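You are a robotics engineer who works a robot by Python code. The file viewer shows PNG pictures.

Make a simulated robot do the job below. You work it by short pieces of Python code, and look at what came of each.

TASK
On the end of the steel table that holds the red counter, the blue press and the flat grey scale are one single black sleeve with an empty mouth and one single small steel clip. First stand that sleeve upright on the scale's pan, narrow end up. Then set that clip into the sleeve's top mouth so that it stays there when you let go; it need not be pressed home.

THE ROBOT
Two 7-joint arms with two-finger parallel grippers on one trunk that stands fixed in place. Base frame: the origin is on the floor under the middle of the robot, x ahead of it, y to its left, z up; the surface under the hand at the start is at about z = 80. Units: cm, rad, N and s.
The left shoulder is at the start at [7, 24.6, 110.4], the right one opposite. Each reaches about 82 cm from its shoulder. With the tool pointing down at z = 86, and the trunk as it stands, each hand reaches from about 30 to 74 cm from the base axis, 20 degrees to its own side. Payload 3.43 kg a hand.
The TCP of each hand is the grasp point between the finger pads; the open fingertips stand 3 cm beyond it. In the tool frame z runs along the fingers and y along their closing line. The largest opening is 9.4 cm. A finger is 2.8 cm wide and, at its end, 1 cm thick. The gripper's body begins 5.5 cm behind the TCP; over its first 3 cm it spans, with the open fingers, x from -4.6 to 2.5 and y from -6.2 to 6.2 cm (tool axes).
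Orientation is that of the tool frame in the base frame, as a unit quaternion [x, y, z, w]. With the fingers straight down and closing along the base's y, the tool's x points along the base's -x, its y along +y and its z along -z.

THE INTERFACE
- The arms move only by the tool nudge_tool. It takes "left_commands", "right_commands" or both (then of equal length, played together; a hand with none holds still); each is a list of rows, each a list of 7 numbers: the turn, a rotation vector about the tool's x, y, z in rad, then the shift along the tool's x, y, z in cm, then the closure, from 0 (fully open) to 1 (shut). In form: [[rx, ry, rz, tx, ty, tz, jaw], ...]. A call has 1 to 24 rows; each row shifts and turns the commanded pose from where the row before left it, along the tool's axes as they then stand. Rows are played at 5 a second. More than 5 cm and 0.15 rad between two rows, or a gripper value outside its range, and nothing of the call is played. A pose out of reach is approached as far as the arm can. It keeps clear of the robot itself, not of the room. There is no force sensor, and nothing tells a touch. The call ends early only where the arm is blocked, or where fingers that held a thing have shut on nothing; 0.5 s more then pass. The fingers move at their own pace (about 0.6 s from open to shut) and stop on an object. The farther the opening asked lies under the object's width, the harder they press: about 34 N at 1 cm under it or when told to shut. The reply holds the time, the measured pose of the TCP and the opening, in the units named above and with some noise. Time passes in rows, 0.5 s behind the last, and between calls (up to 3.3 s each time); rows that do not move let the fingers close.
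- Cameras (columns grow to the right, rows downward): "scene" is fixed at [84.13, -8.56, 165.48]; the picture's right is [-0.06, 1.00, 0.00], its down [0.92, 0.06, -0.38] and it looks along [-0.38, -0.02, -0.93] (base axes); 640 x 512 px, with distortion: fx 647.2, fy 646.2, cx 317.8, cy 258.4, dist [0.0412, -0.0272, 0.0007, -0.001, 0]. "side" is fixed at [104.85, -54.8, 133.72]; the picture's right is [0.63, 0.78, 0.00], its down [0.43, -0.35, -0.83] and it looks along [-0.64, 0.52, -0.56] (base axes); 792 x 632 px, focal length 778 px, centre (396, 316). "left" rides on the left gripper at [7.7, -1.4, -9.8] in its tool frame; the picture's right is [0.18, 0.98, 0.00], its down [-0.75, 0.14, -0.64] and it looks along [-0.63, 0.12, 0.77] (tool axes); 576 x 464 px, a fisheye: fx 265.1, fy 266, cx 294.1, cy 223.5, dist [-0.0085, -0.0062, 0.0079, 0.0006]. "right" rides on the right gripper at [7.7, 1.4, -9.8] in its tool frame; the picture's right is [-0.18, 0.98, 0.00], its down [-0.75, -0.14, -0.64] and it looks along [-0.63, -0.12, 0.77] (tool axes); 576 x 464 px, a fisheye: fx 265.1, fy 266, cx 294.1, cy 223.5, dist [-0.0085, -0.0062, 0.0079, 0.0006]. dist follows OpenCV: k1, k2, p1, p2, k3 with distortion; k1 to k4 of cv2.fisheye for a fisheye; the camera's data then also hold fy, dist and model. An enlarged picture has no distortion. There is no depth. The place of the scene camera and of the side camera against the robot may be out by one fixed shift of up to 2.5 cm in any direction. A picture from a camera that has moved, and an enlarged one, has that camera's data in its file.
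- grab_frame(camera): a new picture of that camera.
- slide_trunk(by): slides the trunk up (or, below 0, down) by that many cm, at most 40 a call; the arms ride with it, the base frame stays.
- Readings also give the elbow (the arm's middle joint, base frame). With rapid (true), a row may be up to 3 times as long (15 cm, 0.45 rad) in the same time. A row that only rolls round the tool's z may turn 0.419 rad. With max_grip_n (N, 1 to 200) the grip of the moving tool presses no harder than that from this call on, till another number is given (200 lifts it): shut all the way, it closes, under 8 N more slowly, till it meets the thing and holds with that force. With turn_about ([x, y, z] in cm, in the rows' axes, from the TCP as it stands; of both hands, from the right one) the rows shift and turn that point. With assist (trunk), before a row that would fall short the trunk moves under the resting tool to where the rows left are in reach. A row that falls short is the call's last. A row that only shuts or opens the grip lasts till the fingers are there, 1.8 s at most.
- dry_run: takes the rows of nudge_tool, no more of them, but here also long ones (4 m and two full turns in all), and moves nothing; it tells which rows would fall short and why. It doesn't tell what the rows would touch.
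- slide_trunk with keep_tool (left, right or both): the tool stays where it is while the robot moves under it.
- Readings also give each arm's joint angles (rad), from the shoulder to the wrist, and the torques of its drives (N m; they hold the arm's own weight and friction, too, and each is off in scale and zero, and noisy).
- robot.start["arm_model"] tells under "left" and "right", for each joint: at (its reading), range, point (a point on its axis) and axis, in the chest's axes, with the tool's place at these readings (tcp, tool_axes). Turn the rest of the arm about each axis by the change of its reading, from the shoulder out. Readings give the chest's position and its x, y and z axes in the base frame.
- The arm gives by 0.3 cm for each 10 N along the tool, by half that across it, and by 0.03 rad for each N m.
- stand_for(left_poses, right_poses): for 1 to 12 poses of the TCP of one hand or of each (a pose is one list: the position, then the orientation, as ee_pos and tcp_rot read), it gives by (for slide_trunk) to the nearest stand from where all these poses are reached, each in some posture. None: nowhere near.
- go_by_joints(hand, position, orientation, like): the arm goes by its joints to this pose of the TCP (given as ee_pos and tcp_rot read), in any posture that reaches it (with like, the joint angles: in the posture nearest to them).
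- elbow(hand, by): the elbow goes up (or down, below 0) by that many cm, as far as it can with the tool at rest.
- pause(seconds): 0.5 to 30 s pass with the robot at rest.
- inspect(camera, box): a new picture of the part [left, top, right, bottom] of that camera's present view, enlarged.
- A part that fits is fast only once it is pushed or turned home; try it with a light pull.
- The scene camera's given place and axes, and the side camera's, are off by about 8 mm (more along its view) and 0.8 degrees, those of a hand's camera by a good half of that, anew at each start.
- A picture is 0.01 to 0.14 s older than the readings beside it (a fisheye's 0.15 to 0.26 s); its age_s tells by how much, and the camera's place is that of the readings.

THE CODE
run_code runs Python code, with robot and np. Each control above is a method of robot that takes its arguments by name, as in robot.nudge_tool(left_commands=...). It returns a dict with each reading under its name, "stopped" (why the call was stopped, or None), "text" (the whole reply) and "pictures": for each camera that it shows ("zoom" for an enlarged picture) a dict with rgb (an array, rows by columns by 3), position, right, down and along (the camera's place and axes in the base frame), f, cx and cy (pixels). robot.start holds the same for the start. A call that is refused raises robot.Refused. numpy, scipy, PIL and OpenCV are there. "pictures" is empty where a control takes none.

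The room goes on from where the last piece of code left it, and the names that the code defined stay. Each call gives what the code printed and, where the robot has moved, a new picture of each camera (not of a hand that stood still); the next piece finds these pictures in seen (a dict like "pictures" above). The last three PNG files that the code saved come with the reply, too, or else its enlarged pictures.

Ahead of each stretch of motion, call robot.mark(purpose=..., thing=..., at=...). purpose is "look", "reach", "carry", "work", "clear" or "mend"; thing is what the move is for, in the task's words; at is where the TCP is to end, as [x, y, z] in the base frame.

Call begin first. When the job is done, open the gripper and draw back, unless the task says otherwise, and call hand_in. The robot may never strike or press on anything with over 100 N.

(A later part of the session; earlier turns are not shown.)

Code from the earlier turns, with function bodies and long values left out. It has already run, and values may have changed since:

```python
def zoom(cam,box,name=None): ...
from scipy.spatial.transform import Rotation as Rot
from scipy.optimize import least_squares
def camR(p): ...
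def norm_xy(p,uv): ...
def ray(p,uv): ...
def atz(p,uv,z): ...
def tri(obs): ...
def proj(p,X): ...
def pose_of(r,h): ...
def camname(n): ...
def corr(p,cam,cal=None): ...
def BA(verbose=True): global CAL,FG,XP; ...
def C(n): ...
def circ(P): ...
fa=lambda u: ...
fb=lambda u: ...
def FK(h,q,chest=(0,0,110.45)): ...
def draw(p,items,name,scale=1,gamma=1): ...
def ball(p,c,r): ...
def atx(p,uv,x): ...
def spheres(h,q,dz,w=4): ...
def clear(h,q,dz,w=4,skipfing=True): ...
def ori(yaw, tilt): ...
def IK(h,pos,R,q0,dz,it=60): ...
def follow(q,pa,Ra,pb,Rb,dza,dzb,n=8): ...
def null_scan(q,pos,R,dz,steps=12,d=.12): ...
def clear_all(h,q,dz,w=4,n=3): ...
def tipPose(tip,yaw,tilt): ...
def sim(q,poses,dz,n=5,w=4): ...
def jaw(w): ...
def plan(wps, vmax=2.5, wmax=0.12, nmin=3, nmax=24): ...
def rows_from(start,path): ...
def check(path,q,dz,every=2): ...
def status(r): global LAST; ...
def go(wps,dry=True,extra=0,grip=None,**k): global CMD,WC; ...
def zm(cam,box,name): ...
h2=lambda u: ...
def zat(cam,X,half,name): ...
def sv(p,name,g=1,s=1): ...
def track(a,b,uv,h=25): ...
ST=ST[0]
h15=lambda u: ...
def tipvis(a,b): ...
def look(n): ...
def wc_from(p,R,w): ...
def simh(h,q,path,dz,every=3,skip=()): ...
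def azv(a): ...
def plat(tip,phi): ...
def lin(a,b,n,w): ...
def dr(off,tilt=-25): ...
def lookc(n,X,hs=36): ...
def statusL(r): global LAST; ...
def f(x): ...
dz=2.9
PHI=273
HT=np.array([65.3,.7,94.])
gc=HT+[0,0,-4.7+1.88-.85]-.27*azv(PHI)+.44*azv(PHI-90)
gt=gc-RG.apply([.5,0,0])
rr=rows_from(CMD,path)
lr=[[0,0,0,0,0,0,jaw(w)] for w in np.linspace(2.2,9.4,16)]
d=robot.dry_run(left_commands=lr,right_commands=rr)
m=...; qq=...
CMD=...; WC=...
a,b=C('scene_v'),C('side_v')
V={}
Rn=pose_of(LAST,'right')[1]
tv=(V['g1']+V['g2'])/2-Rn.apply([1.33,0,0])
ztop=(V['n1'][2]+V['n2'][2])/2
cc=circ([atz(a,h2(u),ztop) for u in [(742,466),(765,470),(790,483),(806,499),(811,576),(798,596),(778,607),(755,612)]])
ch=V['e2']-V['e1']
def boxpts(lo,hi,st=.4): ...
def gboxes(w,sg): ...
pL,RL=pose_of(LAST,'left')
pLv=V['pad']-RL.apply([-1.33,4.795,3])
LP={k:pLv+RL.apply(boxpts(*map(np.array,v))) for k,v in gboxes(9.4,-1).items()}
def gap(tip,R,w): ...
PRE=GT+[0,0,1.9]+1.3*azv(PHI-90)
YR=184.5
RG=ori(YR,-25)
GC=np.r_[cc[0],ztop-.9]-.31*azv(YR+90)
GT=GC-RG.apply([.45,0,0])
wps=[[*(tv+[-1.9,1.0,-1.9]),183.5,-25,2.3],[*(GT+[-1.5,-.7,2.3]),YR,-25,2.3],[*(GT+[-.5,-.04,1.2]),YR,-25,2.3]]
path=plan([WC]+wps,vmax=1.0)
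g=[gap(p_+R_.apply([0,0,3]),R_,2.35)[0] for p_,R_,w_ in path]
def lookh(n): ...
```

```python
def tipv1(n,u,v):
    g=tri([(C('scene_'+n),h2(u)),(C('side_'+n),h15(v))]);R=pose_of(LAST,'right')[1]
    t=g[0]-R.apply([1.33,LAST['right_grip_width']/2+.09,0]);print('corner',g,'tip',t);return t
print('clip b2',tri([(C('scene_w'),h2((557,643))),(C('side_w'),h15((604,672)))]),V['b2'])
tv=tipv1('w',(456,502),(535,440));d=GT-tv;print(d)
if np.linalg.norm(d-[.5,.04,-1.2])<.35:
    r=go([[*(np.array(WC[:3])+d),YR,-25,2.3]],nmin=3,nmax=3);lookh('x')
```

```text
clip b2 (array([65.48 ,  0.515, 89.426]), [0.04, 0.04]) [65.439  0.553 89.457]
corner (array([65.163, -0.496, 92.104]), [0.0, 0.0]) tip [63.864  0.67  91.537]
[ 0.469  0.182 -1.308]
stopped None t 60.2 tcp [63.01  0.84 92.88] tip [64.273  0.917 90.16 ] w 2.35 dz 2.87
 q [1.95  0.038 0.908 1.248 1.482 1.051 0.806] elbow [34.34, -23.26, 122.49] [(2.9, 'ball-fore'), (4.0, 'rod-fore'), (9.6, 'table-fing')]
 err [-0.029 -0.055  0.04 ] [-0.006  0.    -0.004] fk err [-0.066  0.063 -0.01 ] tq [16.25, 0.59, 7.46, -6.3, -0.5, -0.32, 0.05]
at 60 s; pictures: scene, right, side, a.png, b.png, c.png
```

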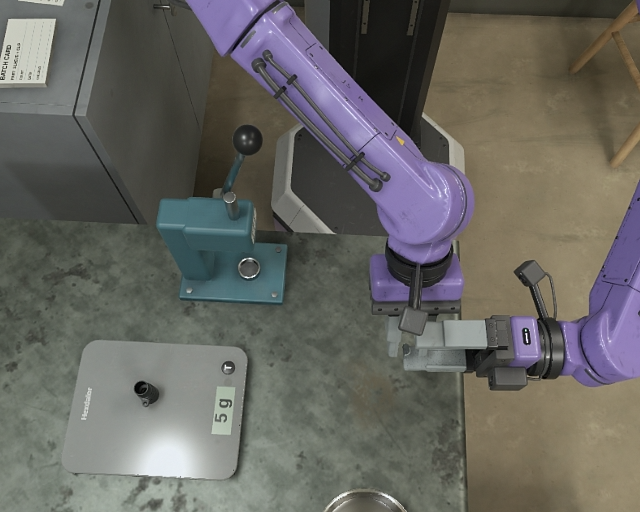

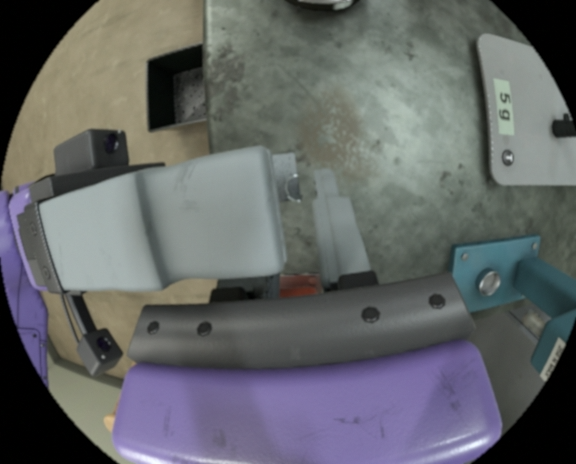

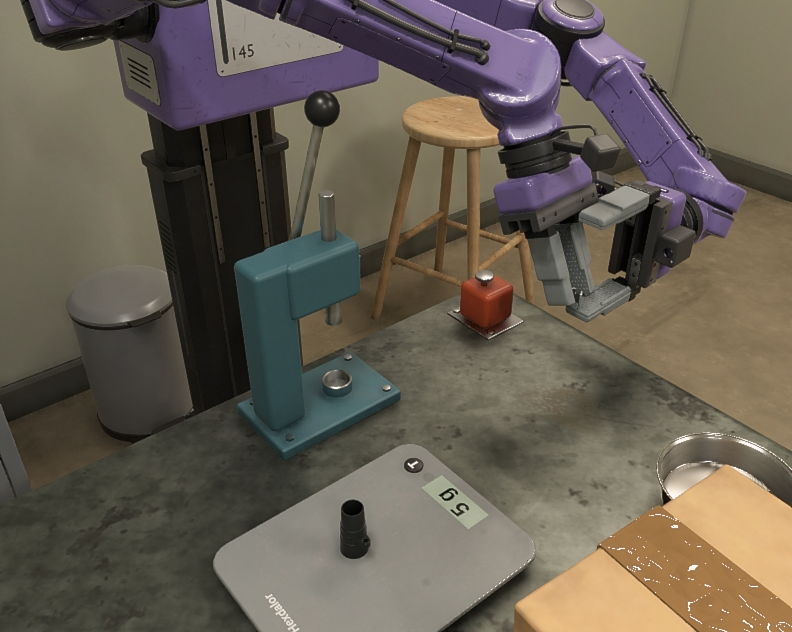

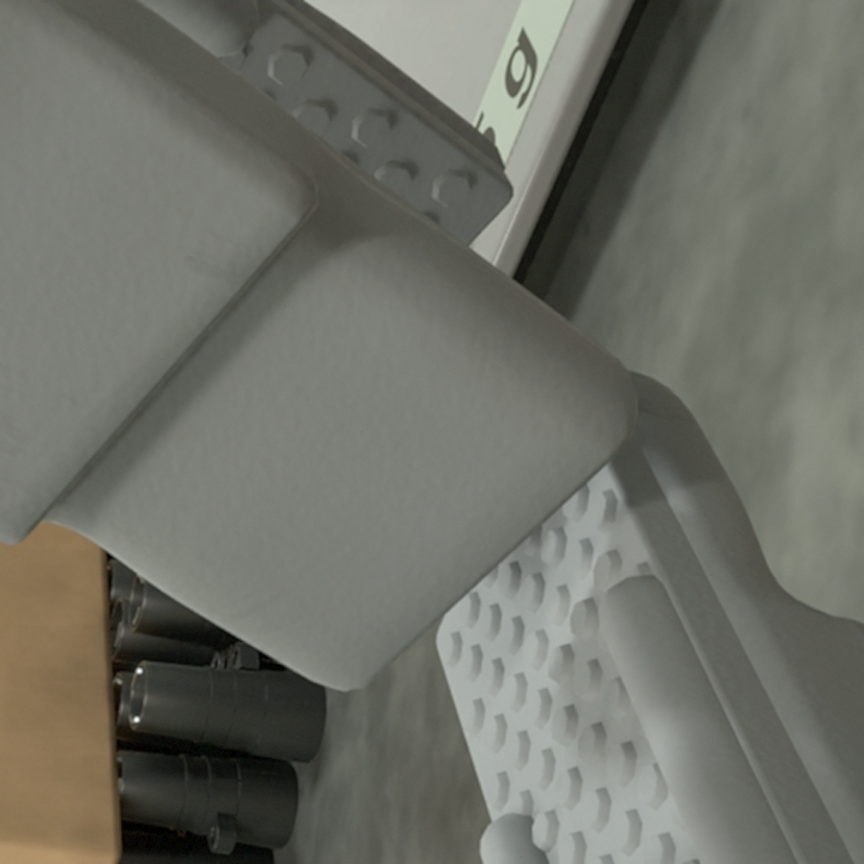

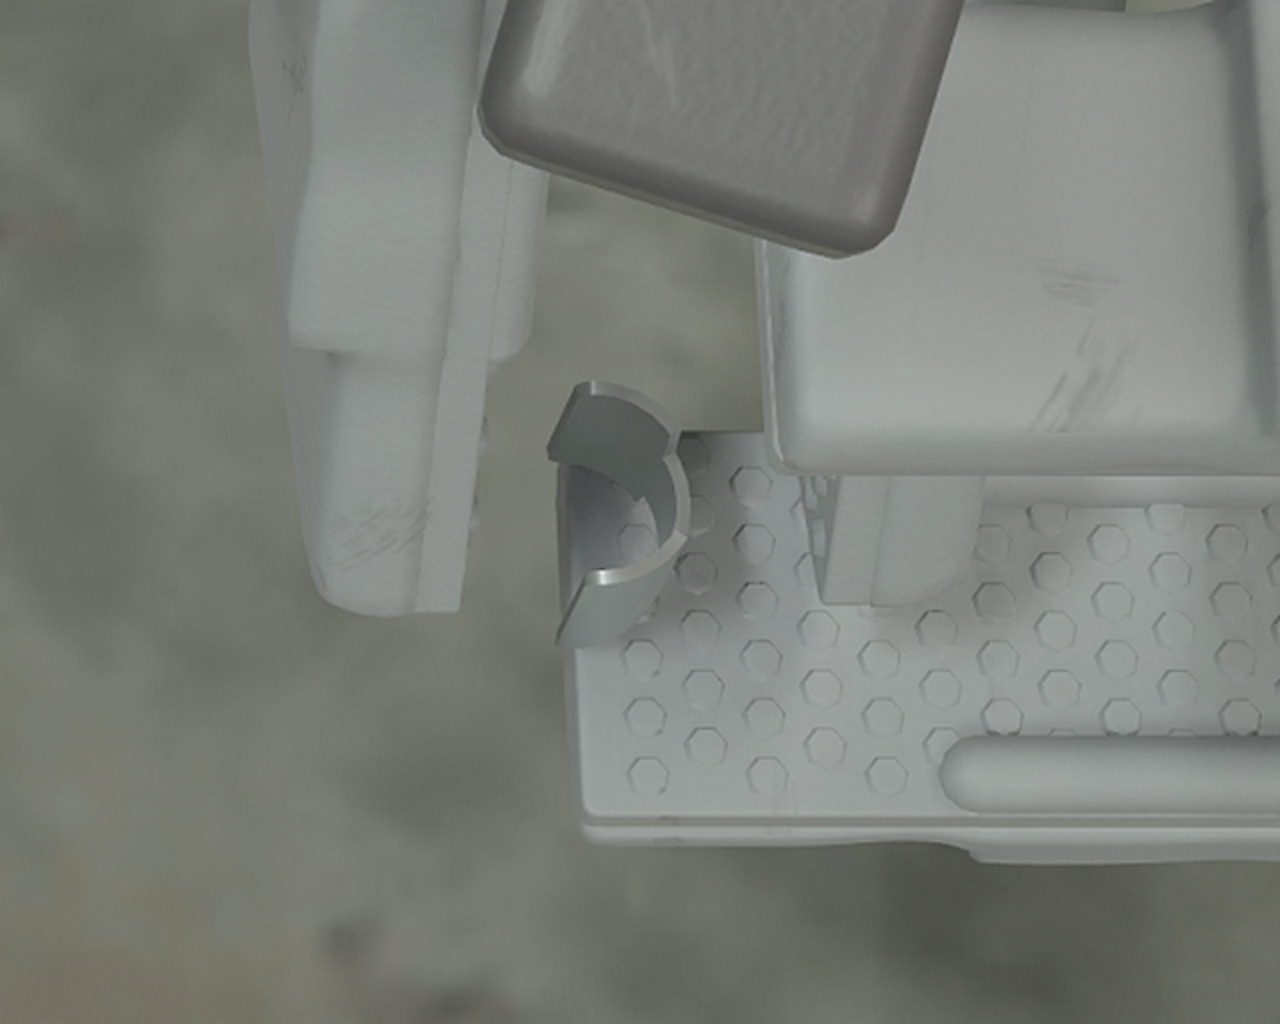

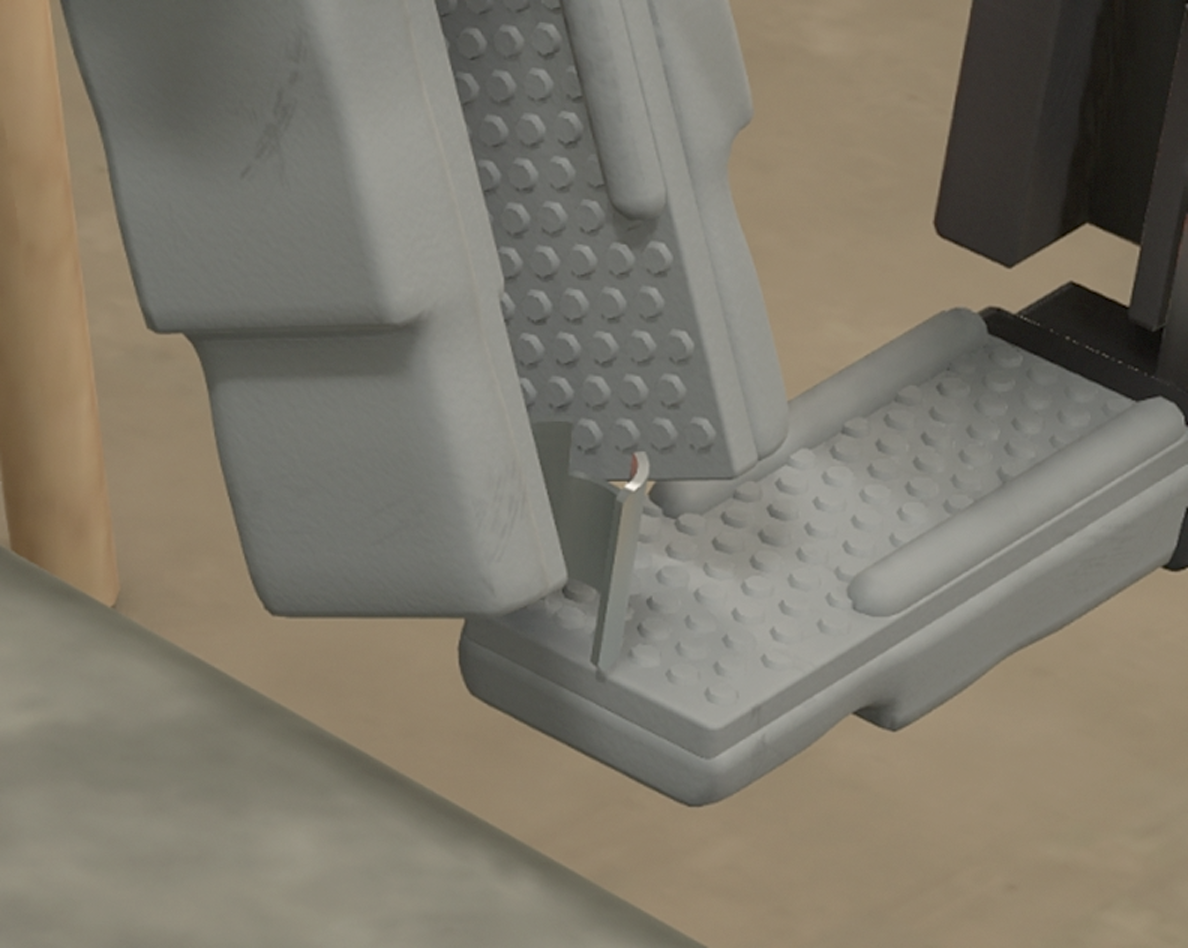

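```python
g1=tri([(C('scene_x'),h2((460,611))),(C('side_x'),h15((568,579)))]);g2=tri([(C('scene_x'),h2((822,603))),(C('side_x'),h15((733,477)))])
Rn=pose_of(LAST,'right')[1];tv=(g1[0]+g2[0])/2-Rn.apply([1.33,0,0]);print(g1,g2,tv)
GT2=GC-RG.apply([.2,0,0]);d=GT2-tv;print('d',d,RG.inv().apply(d),gap(GT2,RG,2.35))
if np.linalg.norm(d)<.45:
    wn=[*(np.array(WC[:3])+d),YR,-25,2.3];P_=tipPose(wn[:3],YR,-25)
    rows=rows_from(CMD,[(*P_,2.3)])+[[0,0,0,0,0,0,1]]
    r=robot.nudge_tool(right_commands=rows,max_grip_n=4);CMD=P_;WC=wn;WC[5]=0;status(r);lookh('y')
    sv(zm('right',[255,150,335,230],'right_y'),'a.png',.7,1.5)
```

```text
(array([65.6  , -0.327, 90.81 ]), [0.0, 0.0]) (array([65.388,  2.176, 90.761]), [0.0, 0.0]) [64.292  0.831 90.225]
d [0.267 0.039 0.11 ] [ 0.291 -0.018  0.014] [(0.5, 'Ltip1', 'Rtip-1'), (0.51, 'Lfing1', 'Rtip-1'), (0.7, 'Ltip-1', 'Rrail'), (0.75, 'Lfing-1', 'Rrail')]
stopped None t 61.8 tcp [63.35  0.9  92.96] tip [64.613  0.983 90.24 ] w 0.7 dz 2.87
 q [1.944 0.035 0.911 1.23  1.487 1.056 0.792] elbow [34.62, -23.18, 122.39] [(2.9, 'ball-fore'), (3.9, 'rod-fore'), (9.7, 'table-fing')]
 err [ 0.044 -0.034  0.01 ] [-0.004  0.001 -0.004] fk err [-0.087 -0.015  0.003] tq [17.03, 1.78, 7.35, -5.64, -0.48, -0.23, 0.05]
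at 62 s; pictures: scene, right, side, b.png, c.png, a.png
```

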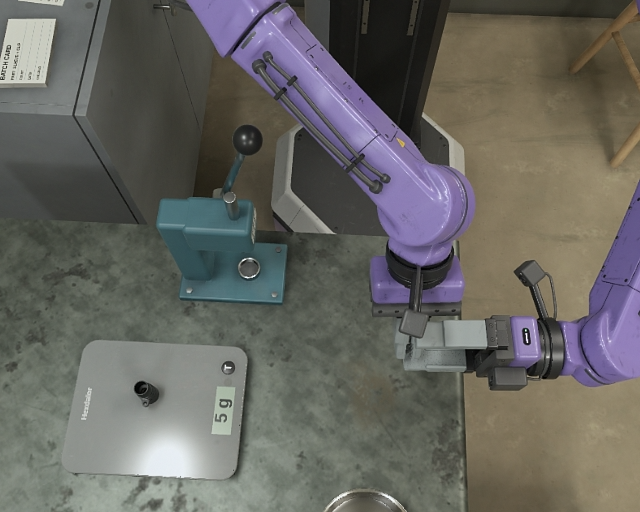

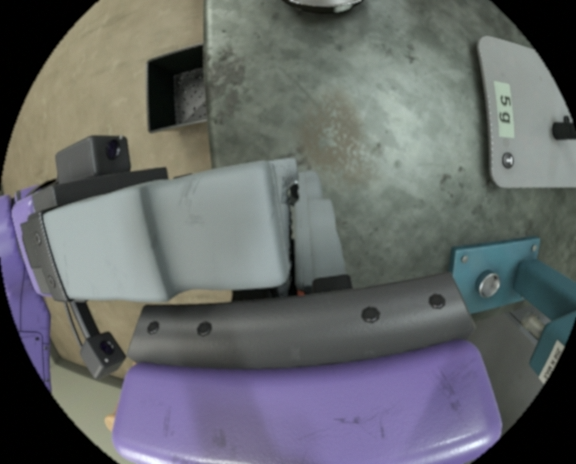

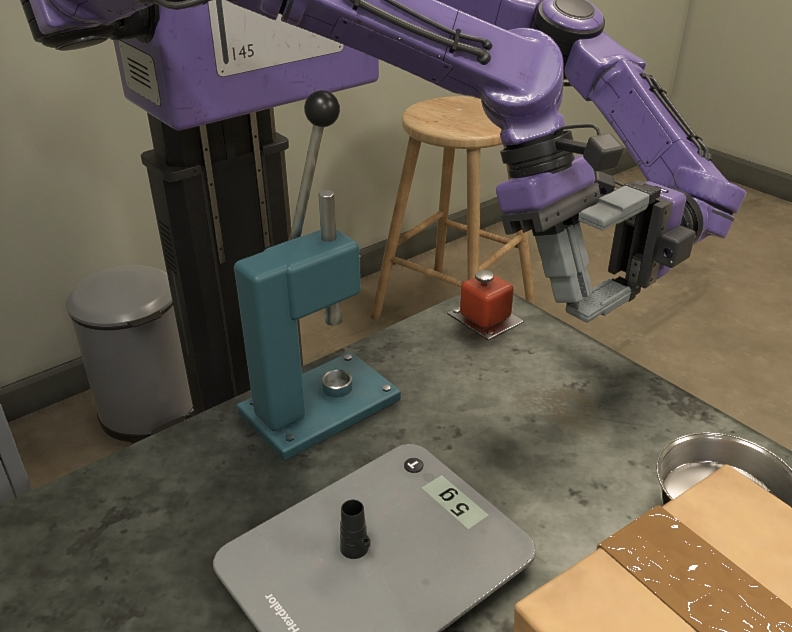

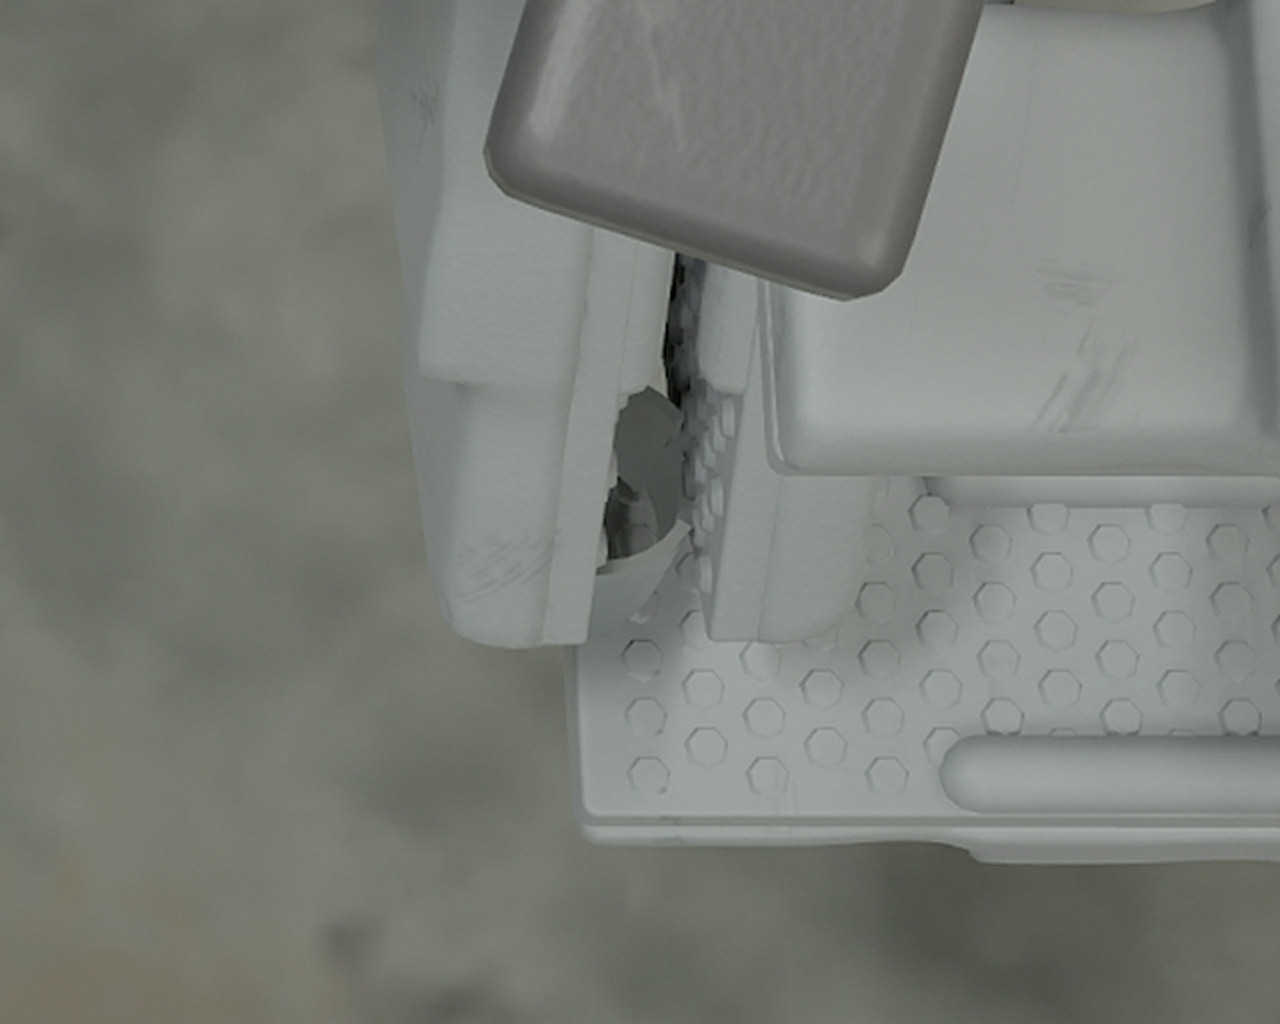

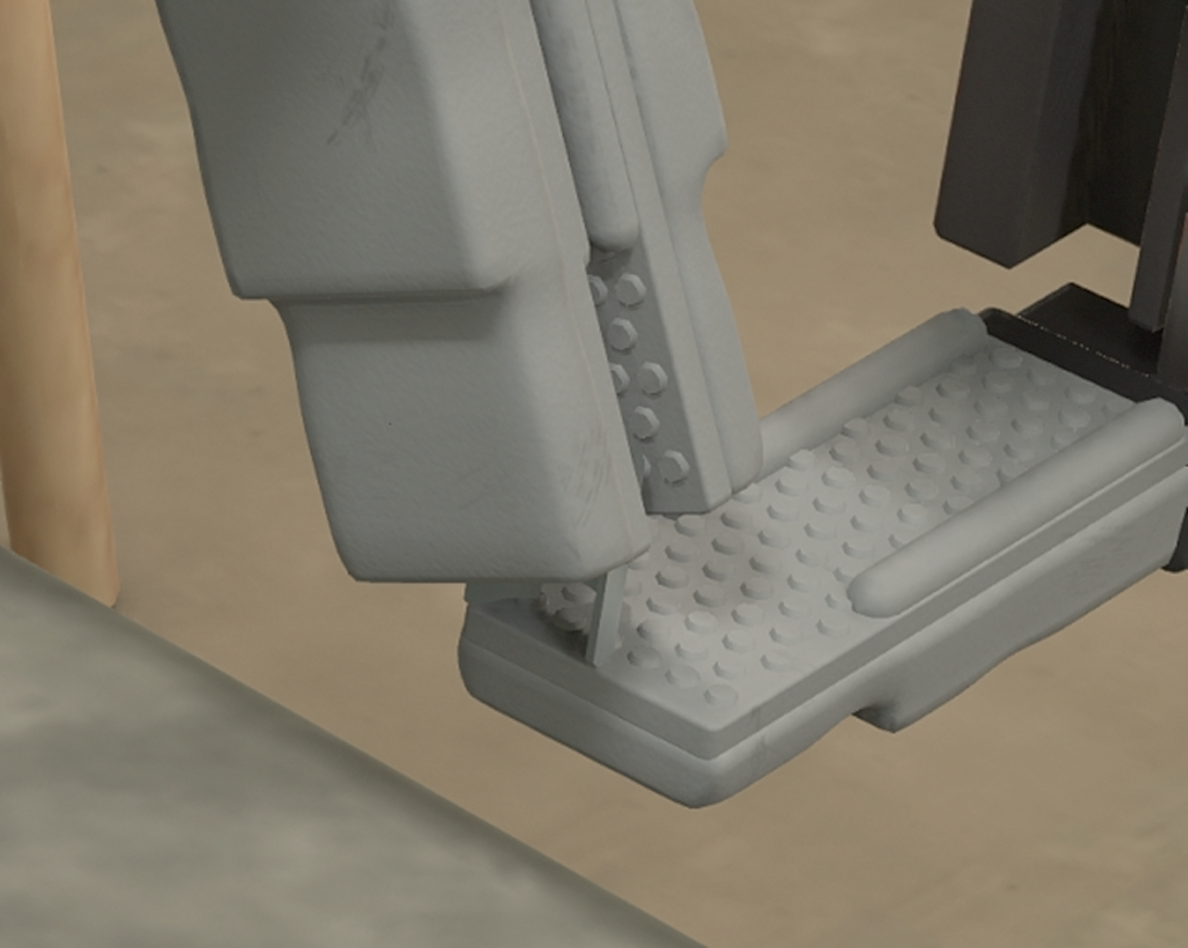

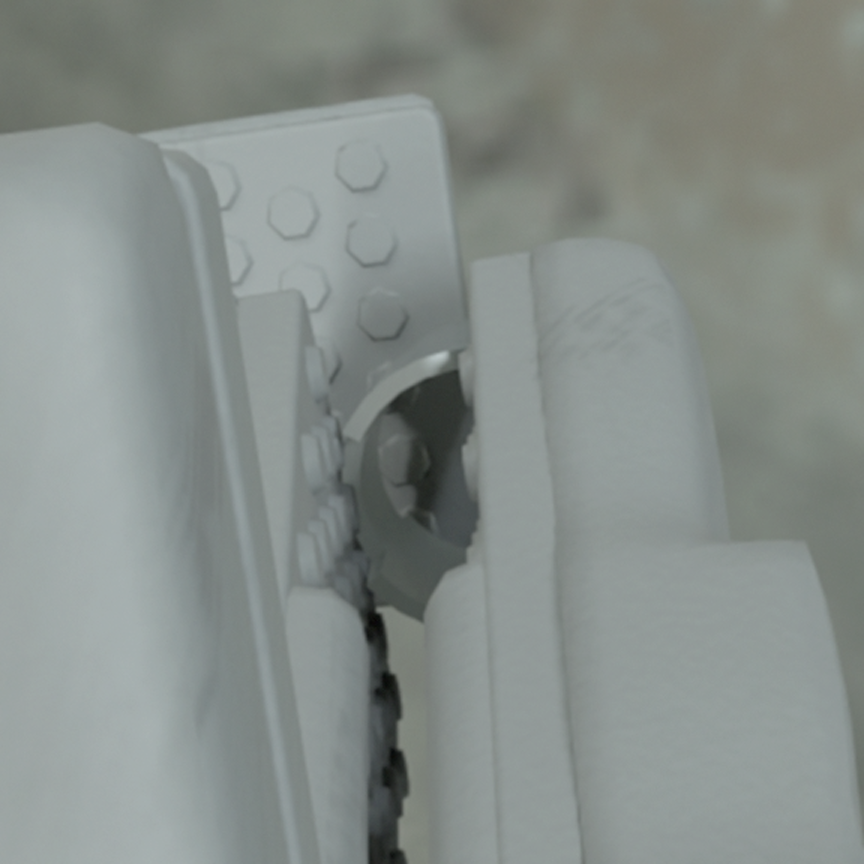

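```python
sv(zat('scene',GC,16,'scene_z'),'b.png',.6,2)
sv(zat('side',GC+[0,0,-.3],22,'side_z'),'c.png',.6,1.5)
sv(zm('right',[265,165,320,220],'right_z'),'a.png',.6,1.5)
```

```text
at 62 s; pictures: b.png, c.png, a.png
```

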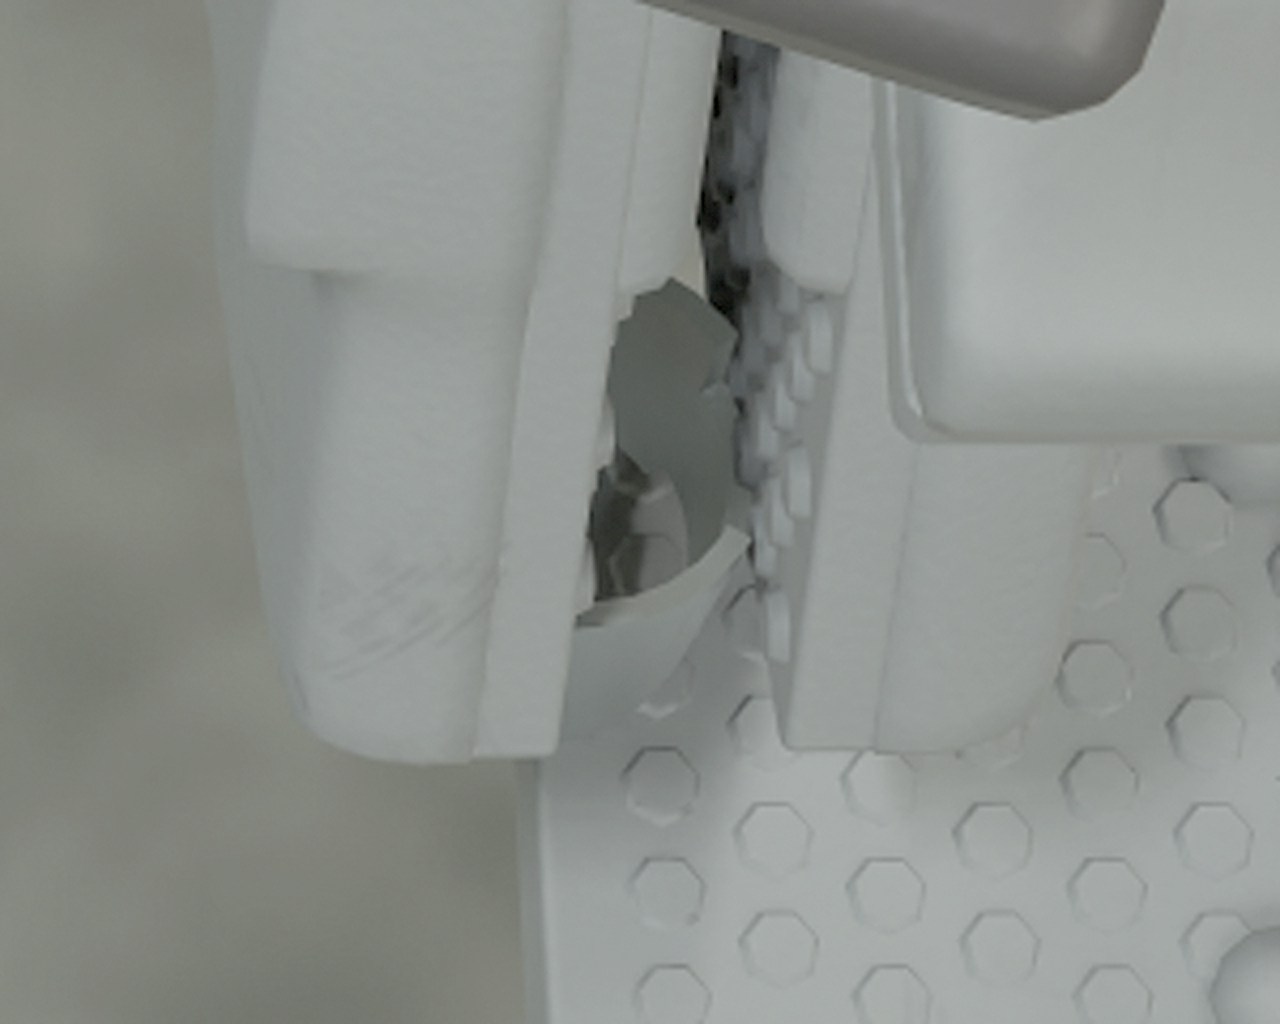

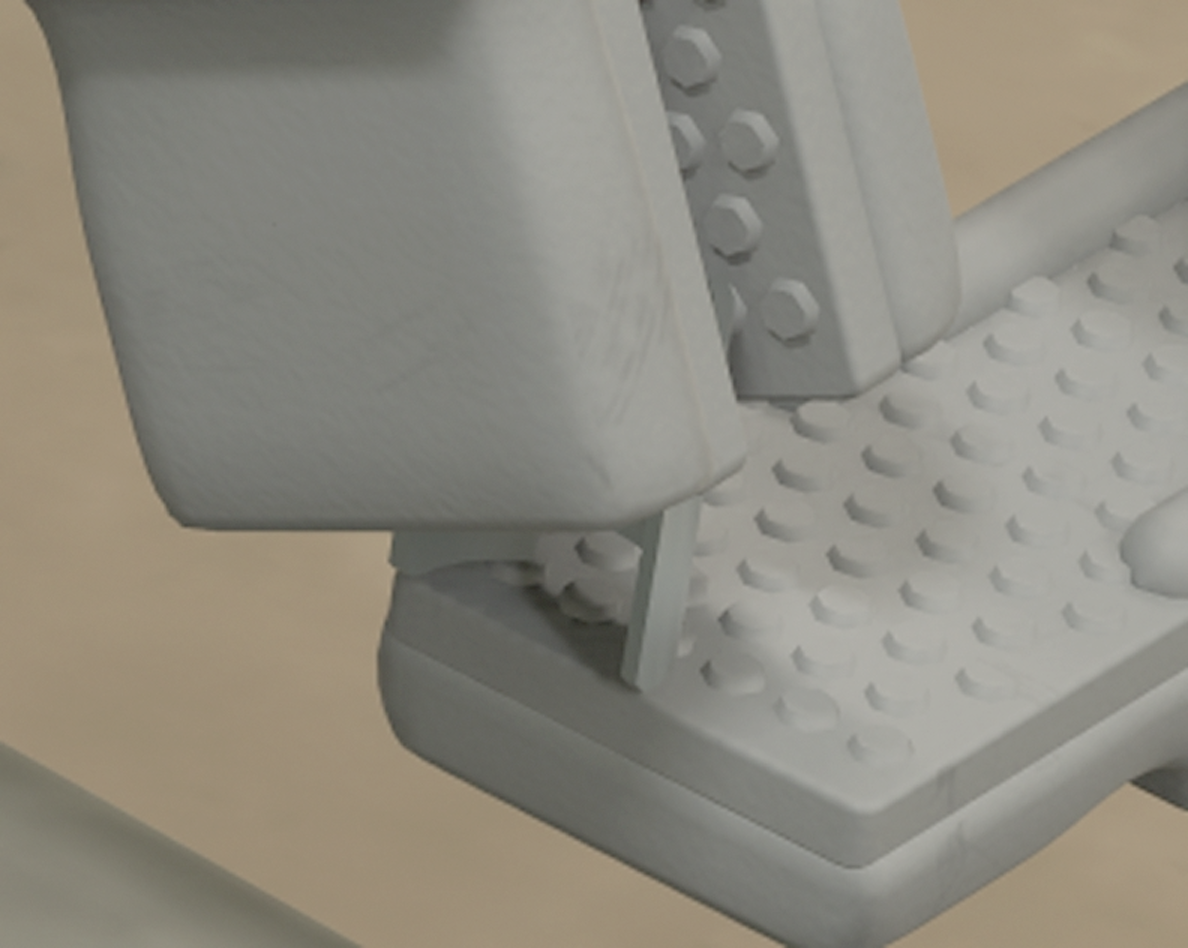

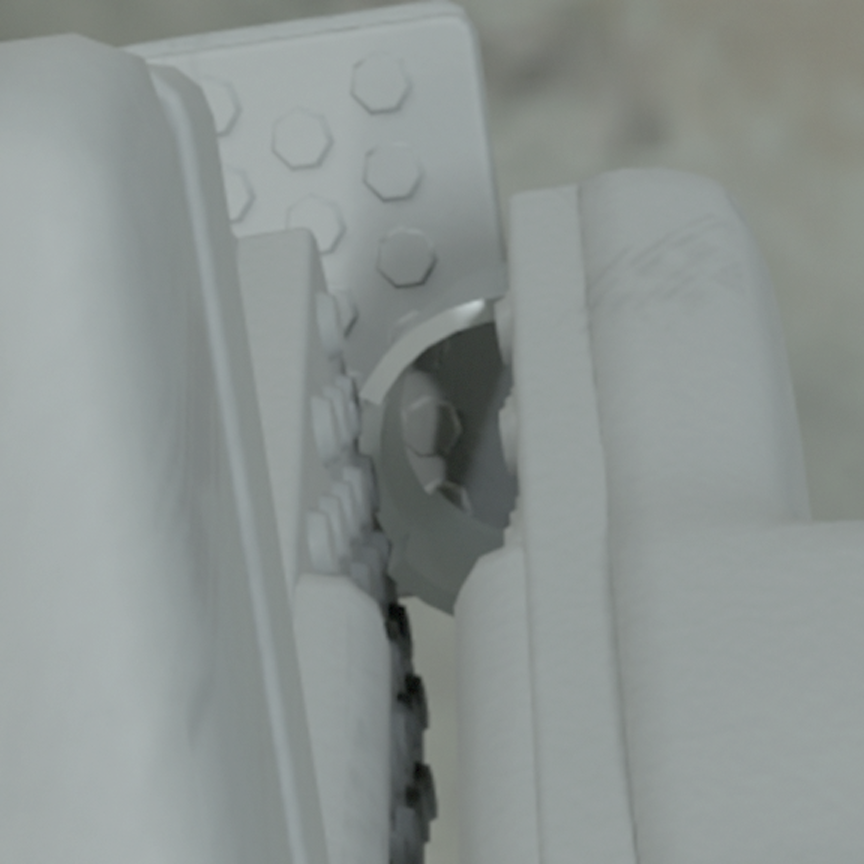

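```python
Ro,Ri,HL=.72,.62,1.88
def cp(r,a,z): return np.array([r*np.cos(np.radians(a)),r*np.sin(np.radians(a)),z])
# clip frame: x to the back, z up; side 2 (far, +X world) is at negative angle
def wire(r):
    P=[cp(r,a,HL) for a in np.linspace(33,92,8)]+[cp(r,98,HL-.07),cp(r,98,.07)]+[cp(r,a,0) for a in np.linspace(92,33,8)]+[cp(r,a,.3) for a in np.linspace(33,-33,8)]
    P+=[cp(r,a,0) for a in np.linspace(-33,-92,8)]+[cp(r,-98,.07),cp(r,-98,HL-.07)]+[cp(r,a,HL) for a in np.linspace(-92,-33,8)]+[cp(r,a,HL-.54) for a in np.linspace(-33,33,8)]
    return np.array(P+[P[0]])
def fitclip(obs,p0,R0_,prior=.3):
    def f(x):
        R=Rot.from_rotvec(x[3:])*R0_;res=[]
        for cam,P,uv in obs:
            sc_=np.linalg.norm(p0-cam['position'])/cam['f']/.01
            if np.ndim(P)==1: res+=list((proj(cam,p0+x[:3]+R.apply(P))[0]-uv)*sc_)
            else:
                Q=proj(cam,p0+x[:3]+R.apply(P));A=Q[:-1];D=Q[1:]-A;s=np.clip(((uv-A)*D).sum(1)/(D*D).sum(1),0,1);E=uv-A-s[:,None]*D;i=np.linalg.norm(E,axis=1).argmin()
                res.append((D[i,0]*E[i,1]-D[i,1]*E[i,0])/np.linalg.norm(D[i])*sc_)
        return np.r_[res,x[3:]/prior]
    s=least_squares(f,np.zeros(6));R=Rot.from_rotvec(s.x[3:])*R0_
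    print('fit res(0.1mm)',s.fun.round(1));print(' origin',p0+s.x[:3],'axis',R.apply([0,0,1]),'back az',np.degrees(np.arctan2(*R.apply([1,0,0])[[1,0]])),'sd',np.sqrt(np.diag(np.linalg.inv(s.jac.T@s.jac))))
    return p0+s.x[:3],R
pc0=np.r_[cc[0],ztop-HL];Rc0=Rot.from_euler('z',94.5,degrees=True)
a,b=C('scene_x'),C('side_x');E2=np.array([cp(Ro,-98,0),cp(Ro,-98,HL)])
px,Rx=fitclip([(a,cp(Ro,-33,HL),h2((688,537))),(a,cp(Ro,33,HL),h2((680,427))),(a,cp(Ro,-98,.07),h2((557,643))),(a,cp(Ro,98,.07),h2((548,448))),(b,cp(Ro,-98,.07),h15((600,668))),(b,cp(Ro,98,.07),h15((471,601))),(b,cp(Ro,-33,HL),h15((646,453))),(b,cp(Ro,-98,HL-.07),h15((626,501)))],pc0,Rc0)
a,b=C('scene_z'),C('side_z')
pz,Rz=fitclip([(a,cp(Ro,-33,HL),h2((751,540))),(a,cp(Ro,33,HL),h2((737,333))),(b,cp(Ro,-98,.07),h15((637,685))),(b,cp(Ro,98,.07),h15((389,561))),(b,E2,h15((664,512)))],pc0,Rc0)
g1=tri([(a,h2((555,755))),(b,h15((747,459)))]);g2=tri([(a,h2((785,748))),(b,h15((856,396)))]);Rn=pose_of(LAST,'right')[1];tv=(g1[0]+g2[0])/2-Rn.apply([1.33,0,0]);print(g1,g2,tv,np.linalg.norm(g1[0]-g2[0]))
for nm,P in dict(n2=cp(Ro,-33,HL),n1=cp(Ro,33,HL),bridge=cp(Ro,0,HL-.54),e2=cp(Ro,-98,HL-.5),e1=cp(Ro,98,.7),e2t=cp(Ro,-98,HL),e1t=cp(Ro,98,HL),o=np.zeros(3)).items(): print(nm,Rn.inv().apply(pz+Rz.apply(P)-tv))
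for cam,nm,s_ in((a,'b.png',2),(b,'c.png',1.5)): draw(cam,[(pz+Rz.apply(wire(Ro)),(255,0,0)),(pz+Rz.apply(wire(Ri)),(0,255,0))],nm,s_,.6)
```

```text
fit res(0.1mm) [ 0.1  1.2  1.1  0.3  0.8  1.9 -0.5 -0.4 -0.7 -1.5 -0.7  0.3 -1.  -0.8 -0.8  0.9 -0.   0.  -0.1]
 origin [64.76   0.556 89.41 ] axis [0.003 0.002 1.   ] back az 93.49023648048279 sd [0.006 0.007 0.008 0.005 0.004 0.006]
fit res(0.1mm) [ 0.  -0.2 -0.   0.1 -0.2  0.   0.1 -0.  -0.1  0.   0.  -0. ]
 origin [64.669  0.589 89.38 ] axis [ 0.009 -0.003  1.   ] back az 94.04955399186677 sd [0.032 0.045 0.033 0.023 0.015 0.01 ]
(array([65.808,  0.53 , 90.917]), [0.0, 0.0]) (array([65.73 ,  1.393, 90.877]), [0.01, 0.01]) [64.567  0.869 90.336] 0.8673170423290874
n2 [ 0.836 -0.305 -0.63 ]
n1 [ 0.128 -0.308 -0.967]
bridge [ 0.251 -0.427 -0.312]
e2 [ 0.906  0.397 -0.038]
e1 [-0.674  0.386 -0.036]
e2t [ 1.121  0.4   -0.489]
e1t [-0.167  0.395 -1.102]
o [-0.33   0.283  0.902]
at 62 s; pictures: b.png, c.png
```

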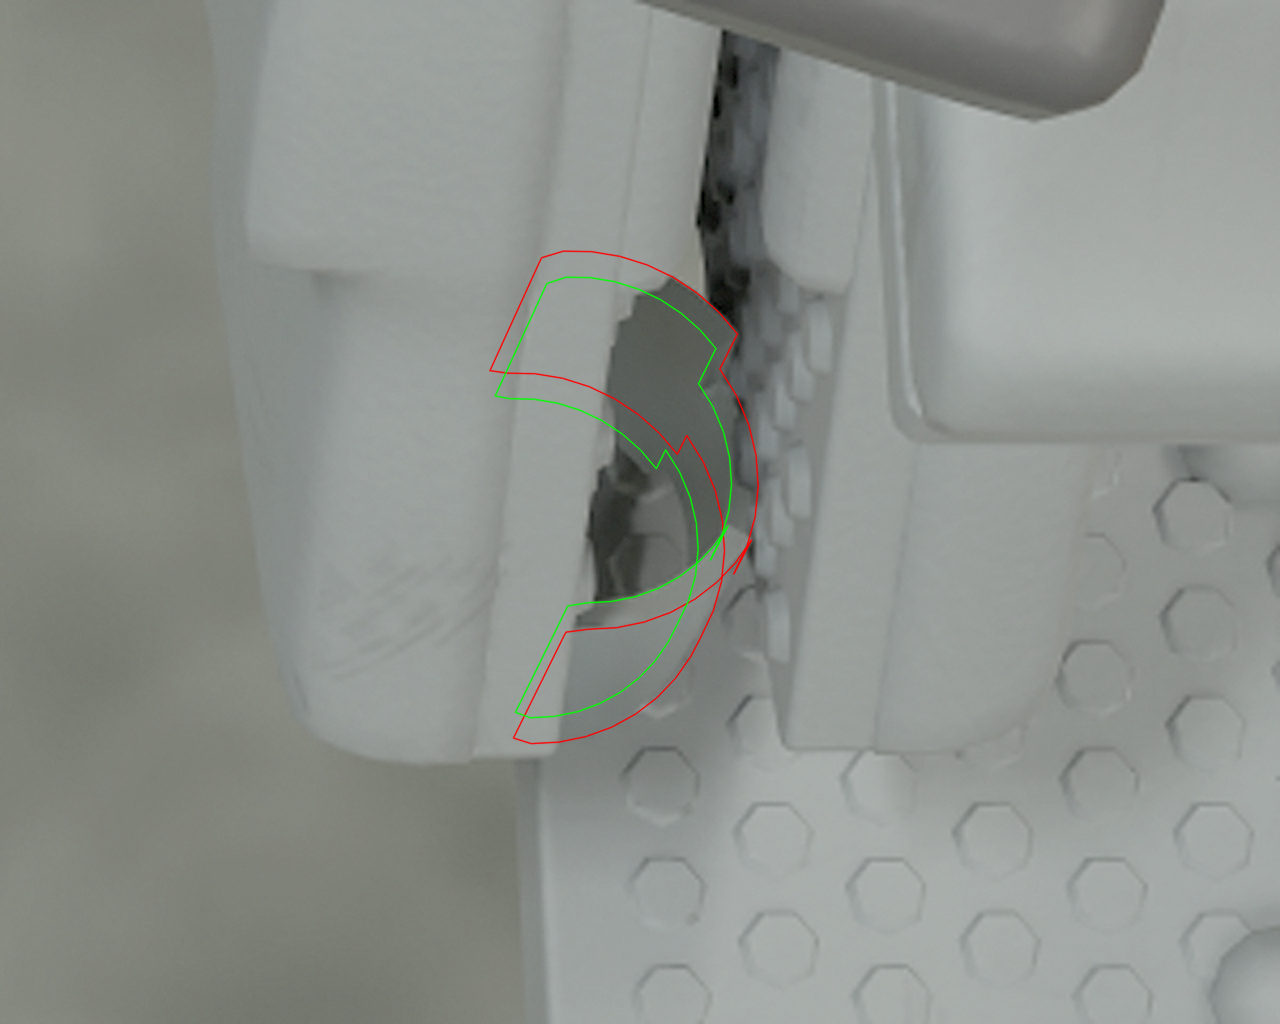

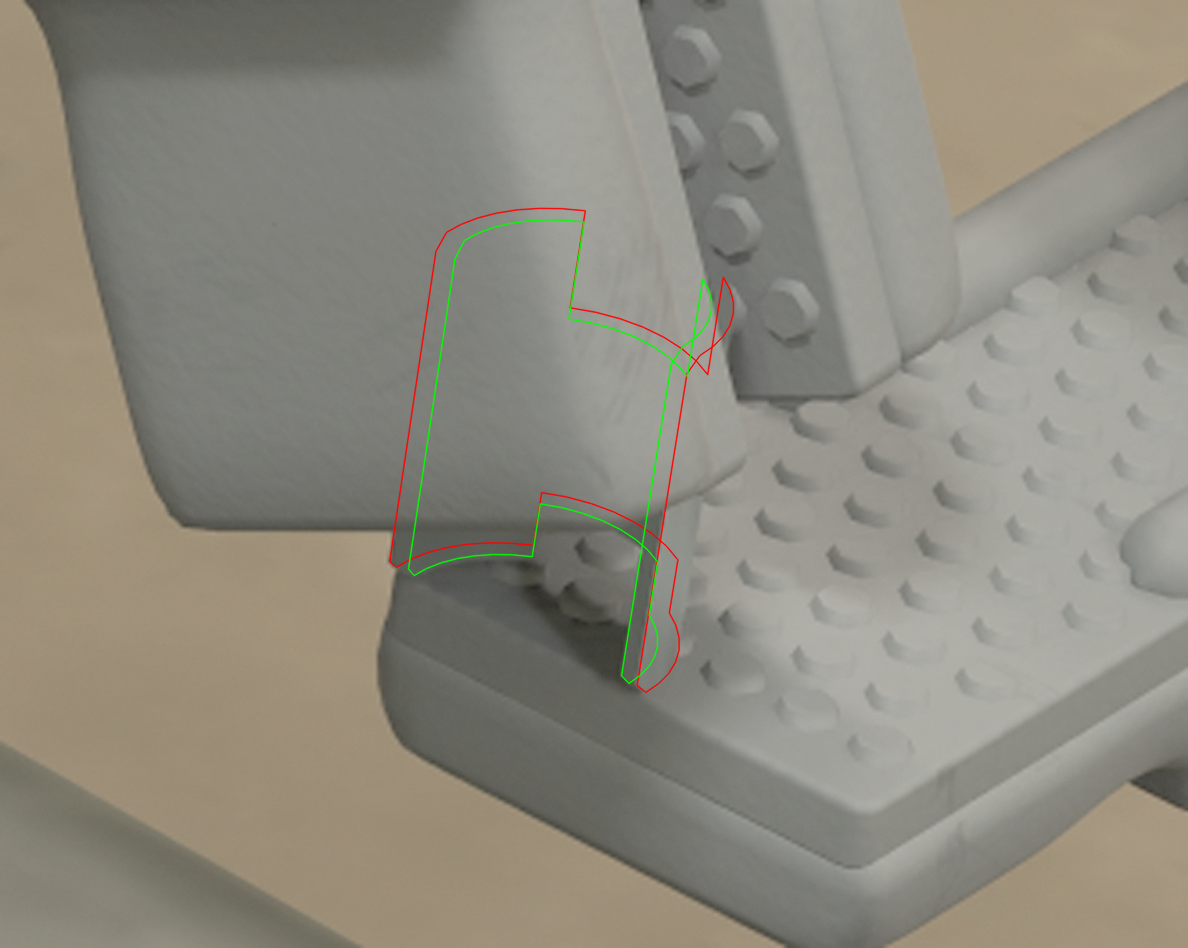

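```python
robot.mark(purpose='carry',thing='small steel clip',at=[float(v) for v in tipPose(ST+[0,.25,.5],165,-25)[0]])
OT=Rn.inv().apply(pz-tv);RCT=Rn.inv()*Rz
r=go([[*(np.array(WC[:3])+[-.17,-.01,.28]),YR,-25,0]],nmin=2,nmax=2,dry=False)
sv(zm('right',[265,165,320,220],'right_z1'),'a.png',.6,1.5)
r=robot.pause(seconds=1.0);status(r)
sv(zm('right',[265,165,320,220],'right_z2'),'b.png',.6,1.5)
sv(zat('side',GC+[0,0,-.3],22,'side_z2'),'c.png',.6,1.5);zat('scene',GC,16,'scene_z2')
for n in('right_z1','right_z2'): print(track('right_z',n,h15((380,395)),14),h15((380,395)))
```

```text
stopped None t 62.6 tcp [63.07  0.86 93.21] tip [64.333  0.943 90.49 ] w 0.7 dz 2.87
 q [1.953 0.038 0.913 1.241 1.487 1.061 0.794] elbow [34.69, -23.51, 122.56] [(3.1, 'ball-fore'), (4.2, 'rod-fore'), (10.0, 'counter-fing')]
 err [-0.066 -0.064 -0.02 ] [-0.004  0.001 -0.004] fk err [-0.013  0.053  0.05 ] tq [17.2, 0.71, 7.75, -6.42, -0.42, -0.16, -0.02]
stopped None t 63.6 tcp [63.08  0.86 93.24] tip [64.343  0.943 90.52 ] w 0.7 dz 2.87
 q [1.953 0.038 0.913 1.239 1.487 1.061 0.794] elbow [34.69, -23.51, 122.56] [(3.1, 'ball-fore'), (4.2, 'rod-fore'), (10.1, 'counter-fing')]
 err [-0.056 -0.064  0.01 ] [-0.004  0.001 -0.004] fk err [0.048 0.027 0.068] tq [16.69, 1.27, 7.4, -5.68, -0.48, -0.2, 0.0]
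((np.float32(253.35272), np.float32(263.04663)), 0.9867962002754211) (253.16666666666666, 263.1666666666667)
((np.float32(253.23099), np.float32(262.7063)), 0.9528453350067139) (253.16666666666666, 263.1666666666667)
at 64 s; pictures: scene, right, side, a.png, b.png, c.png
```

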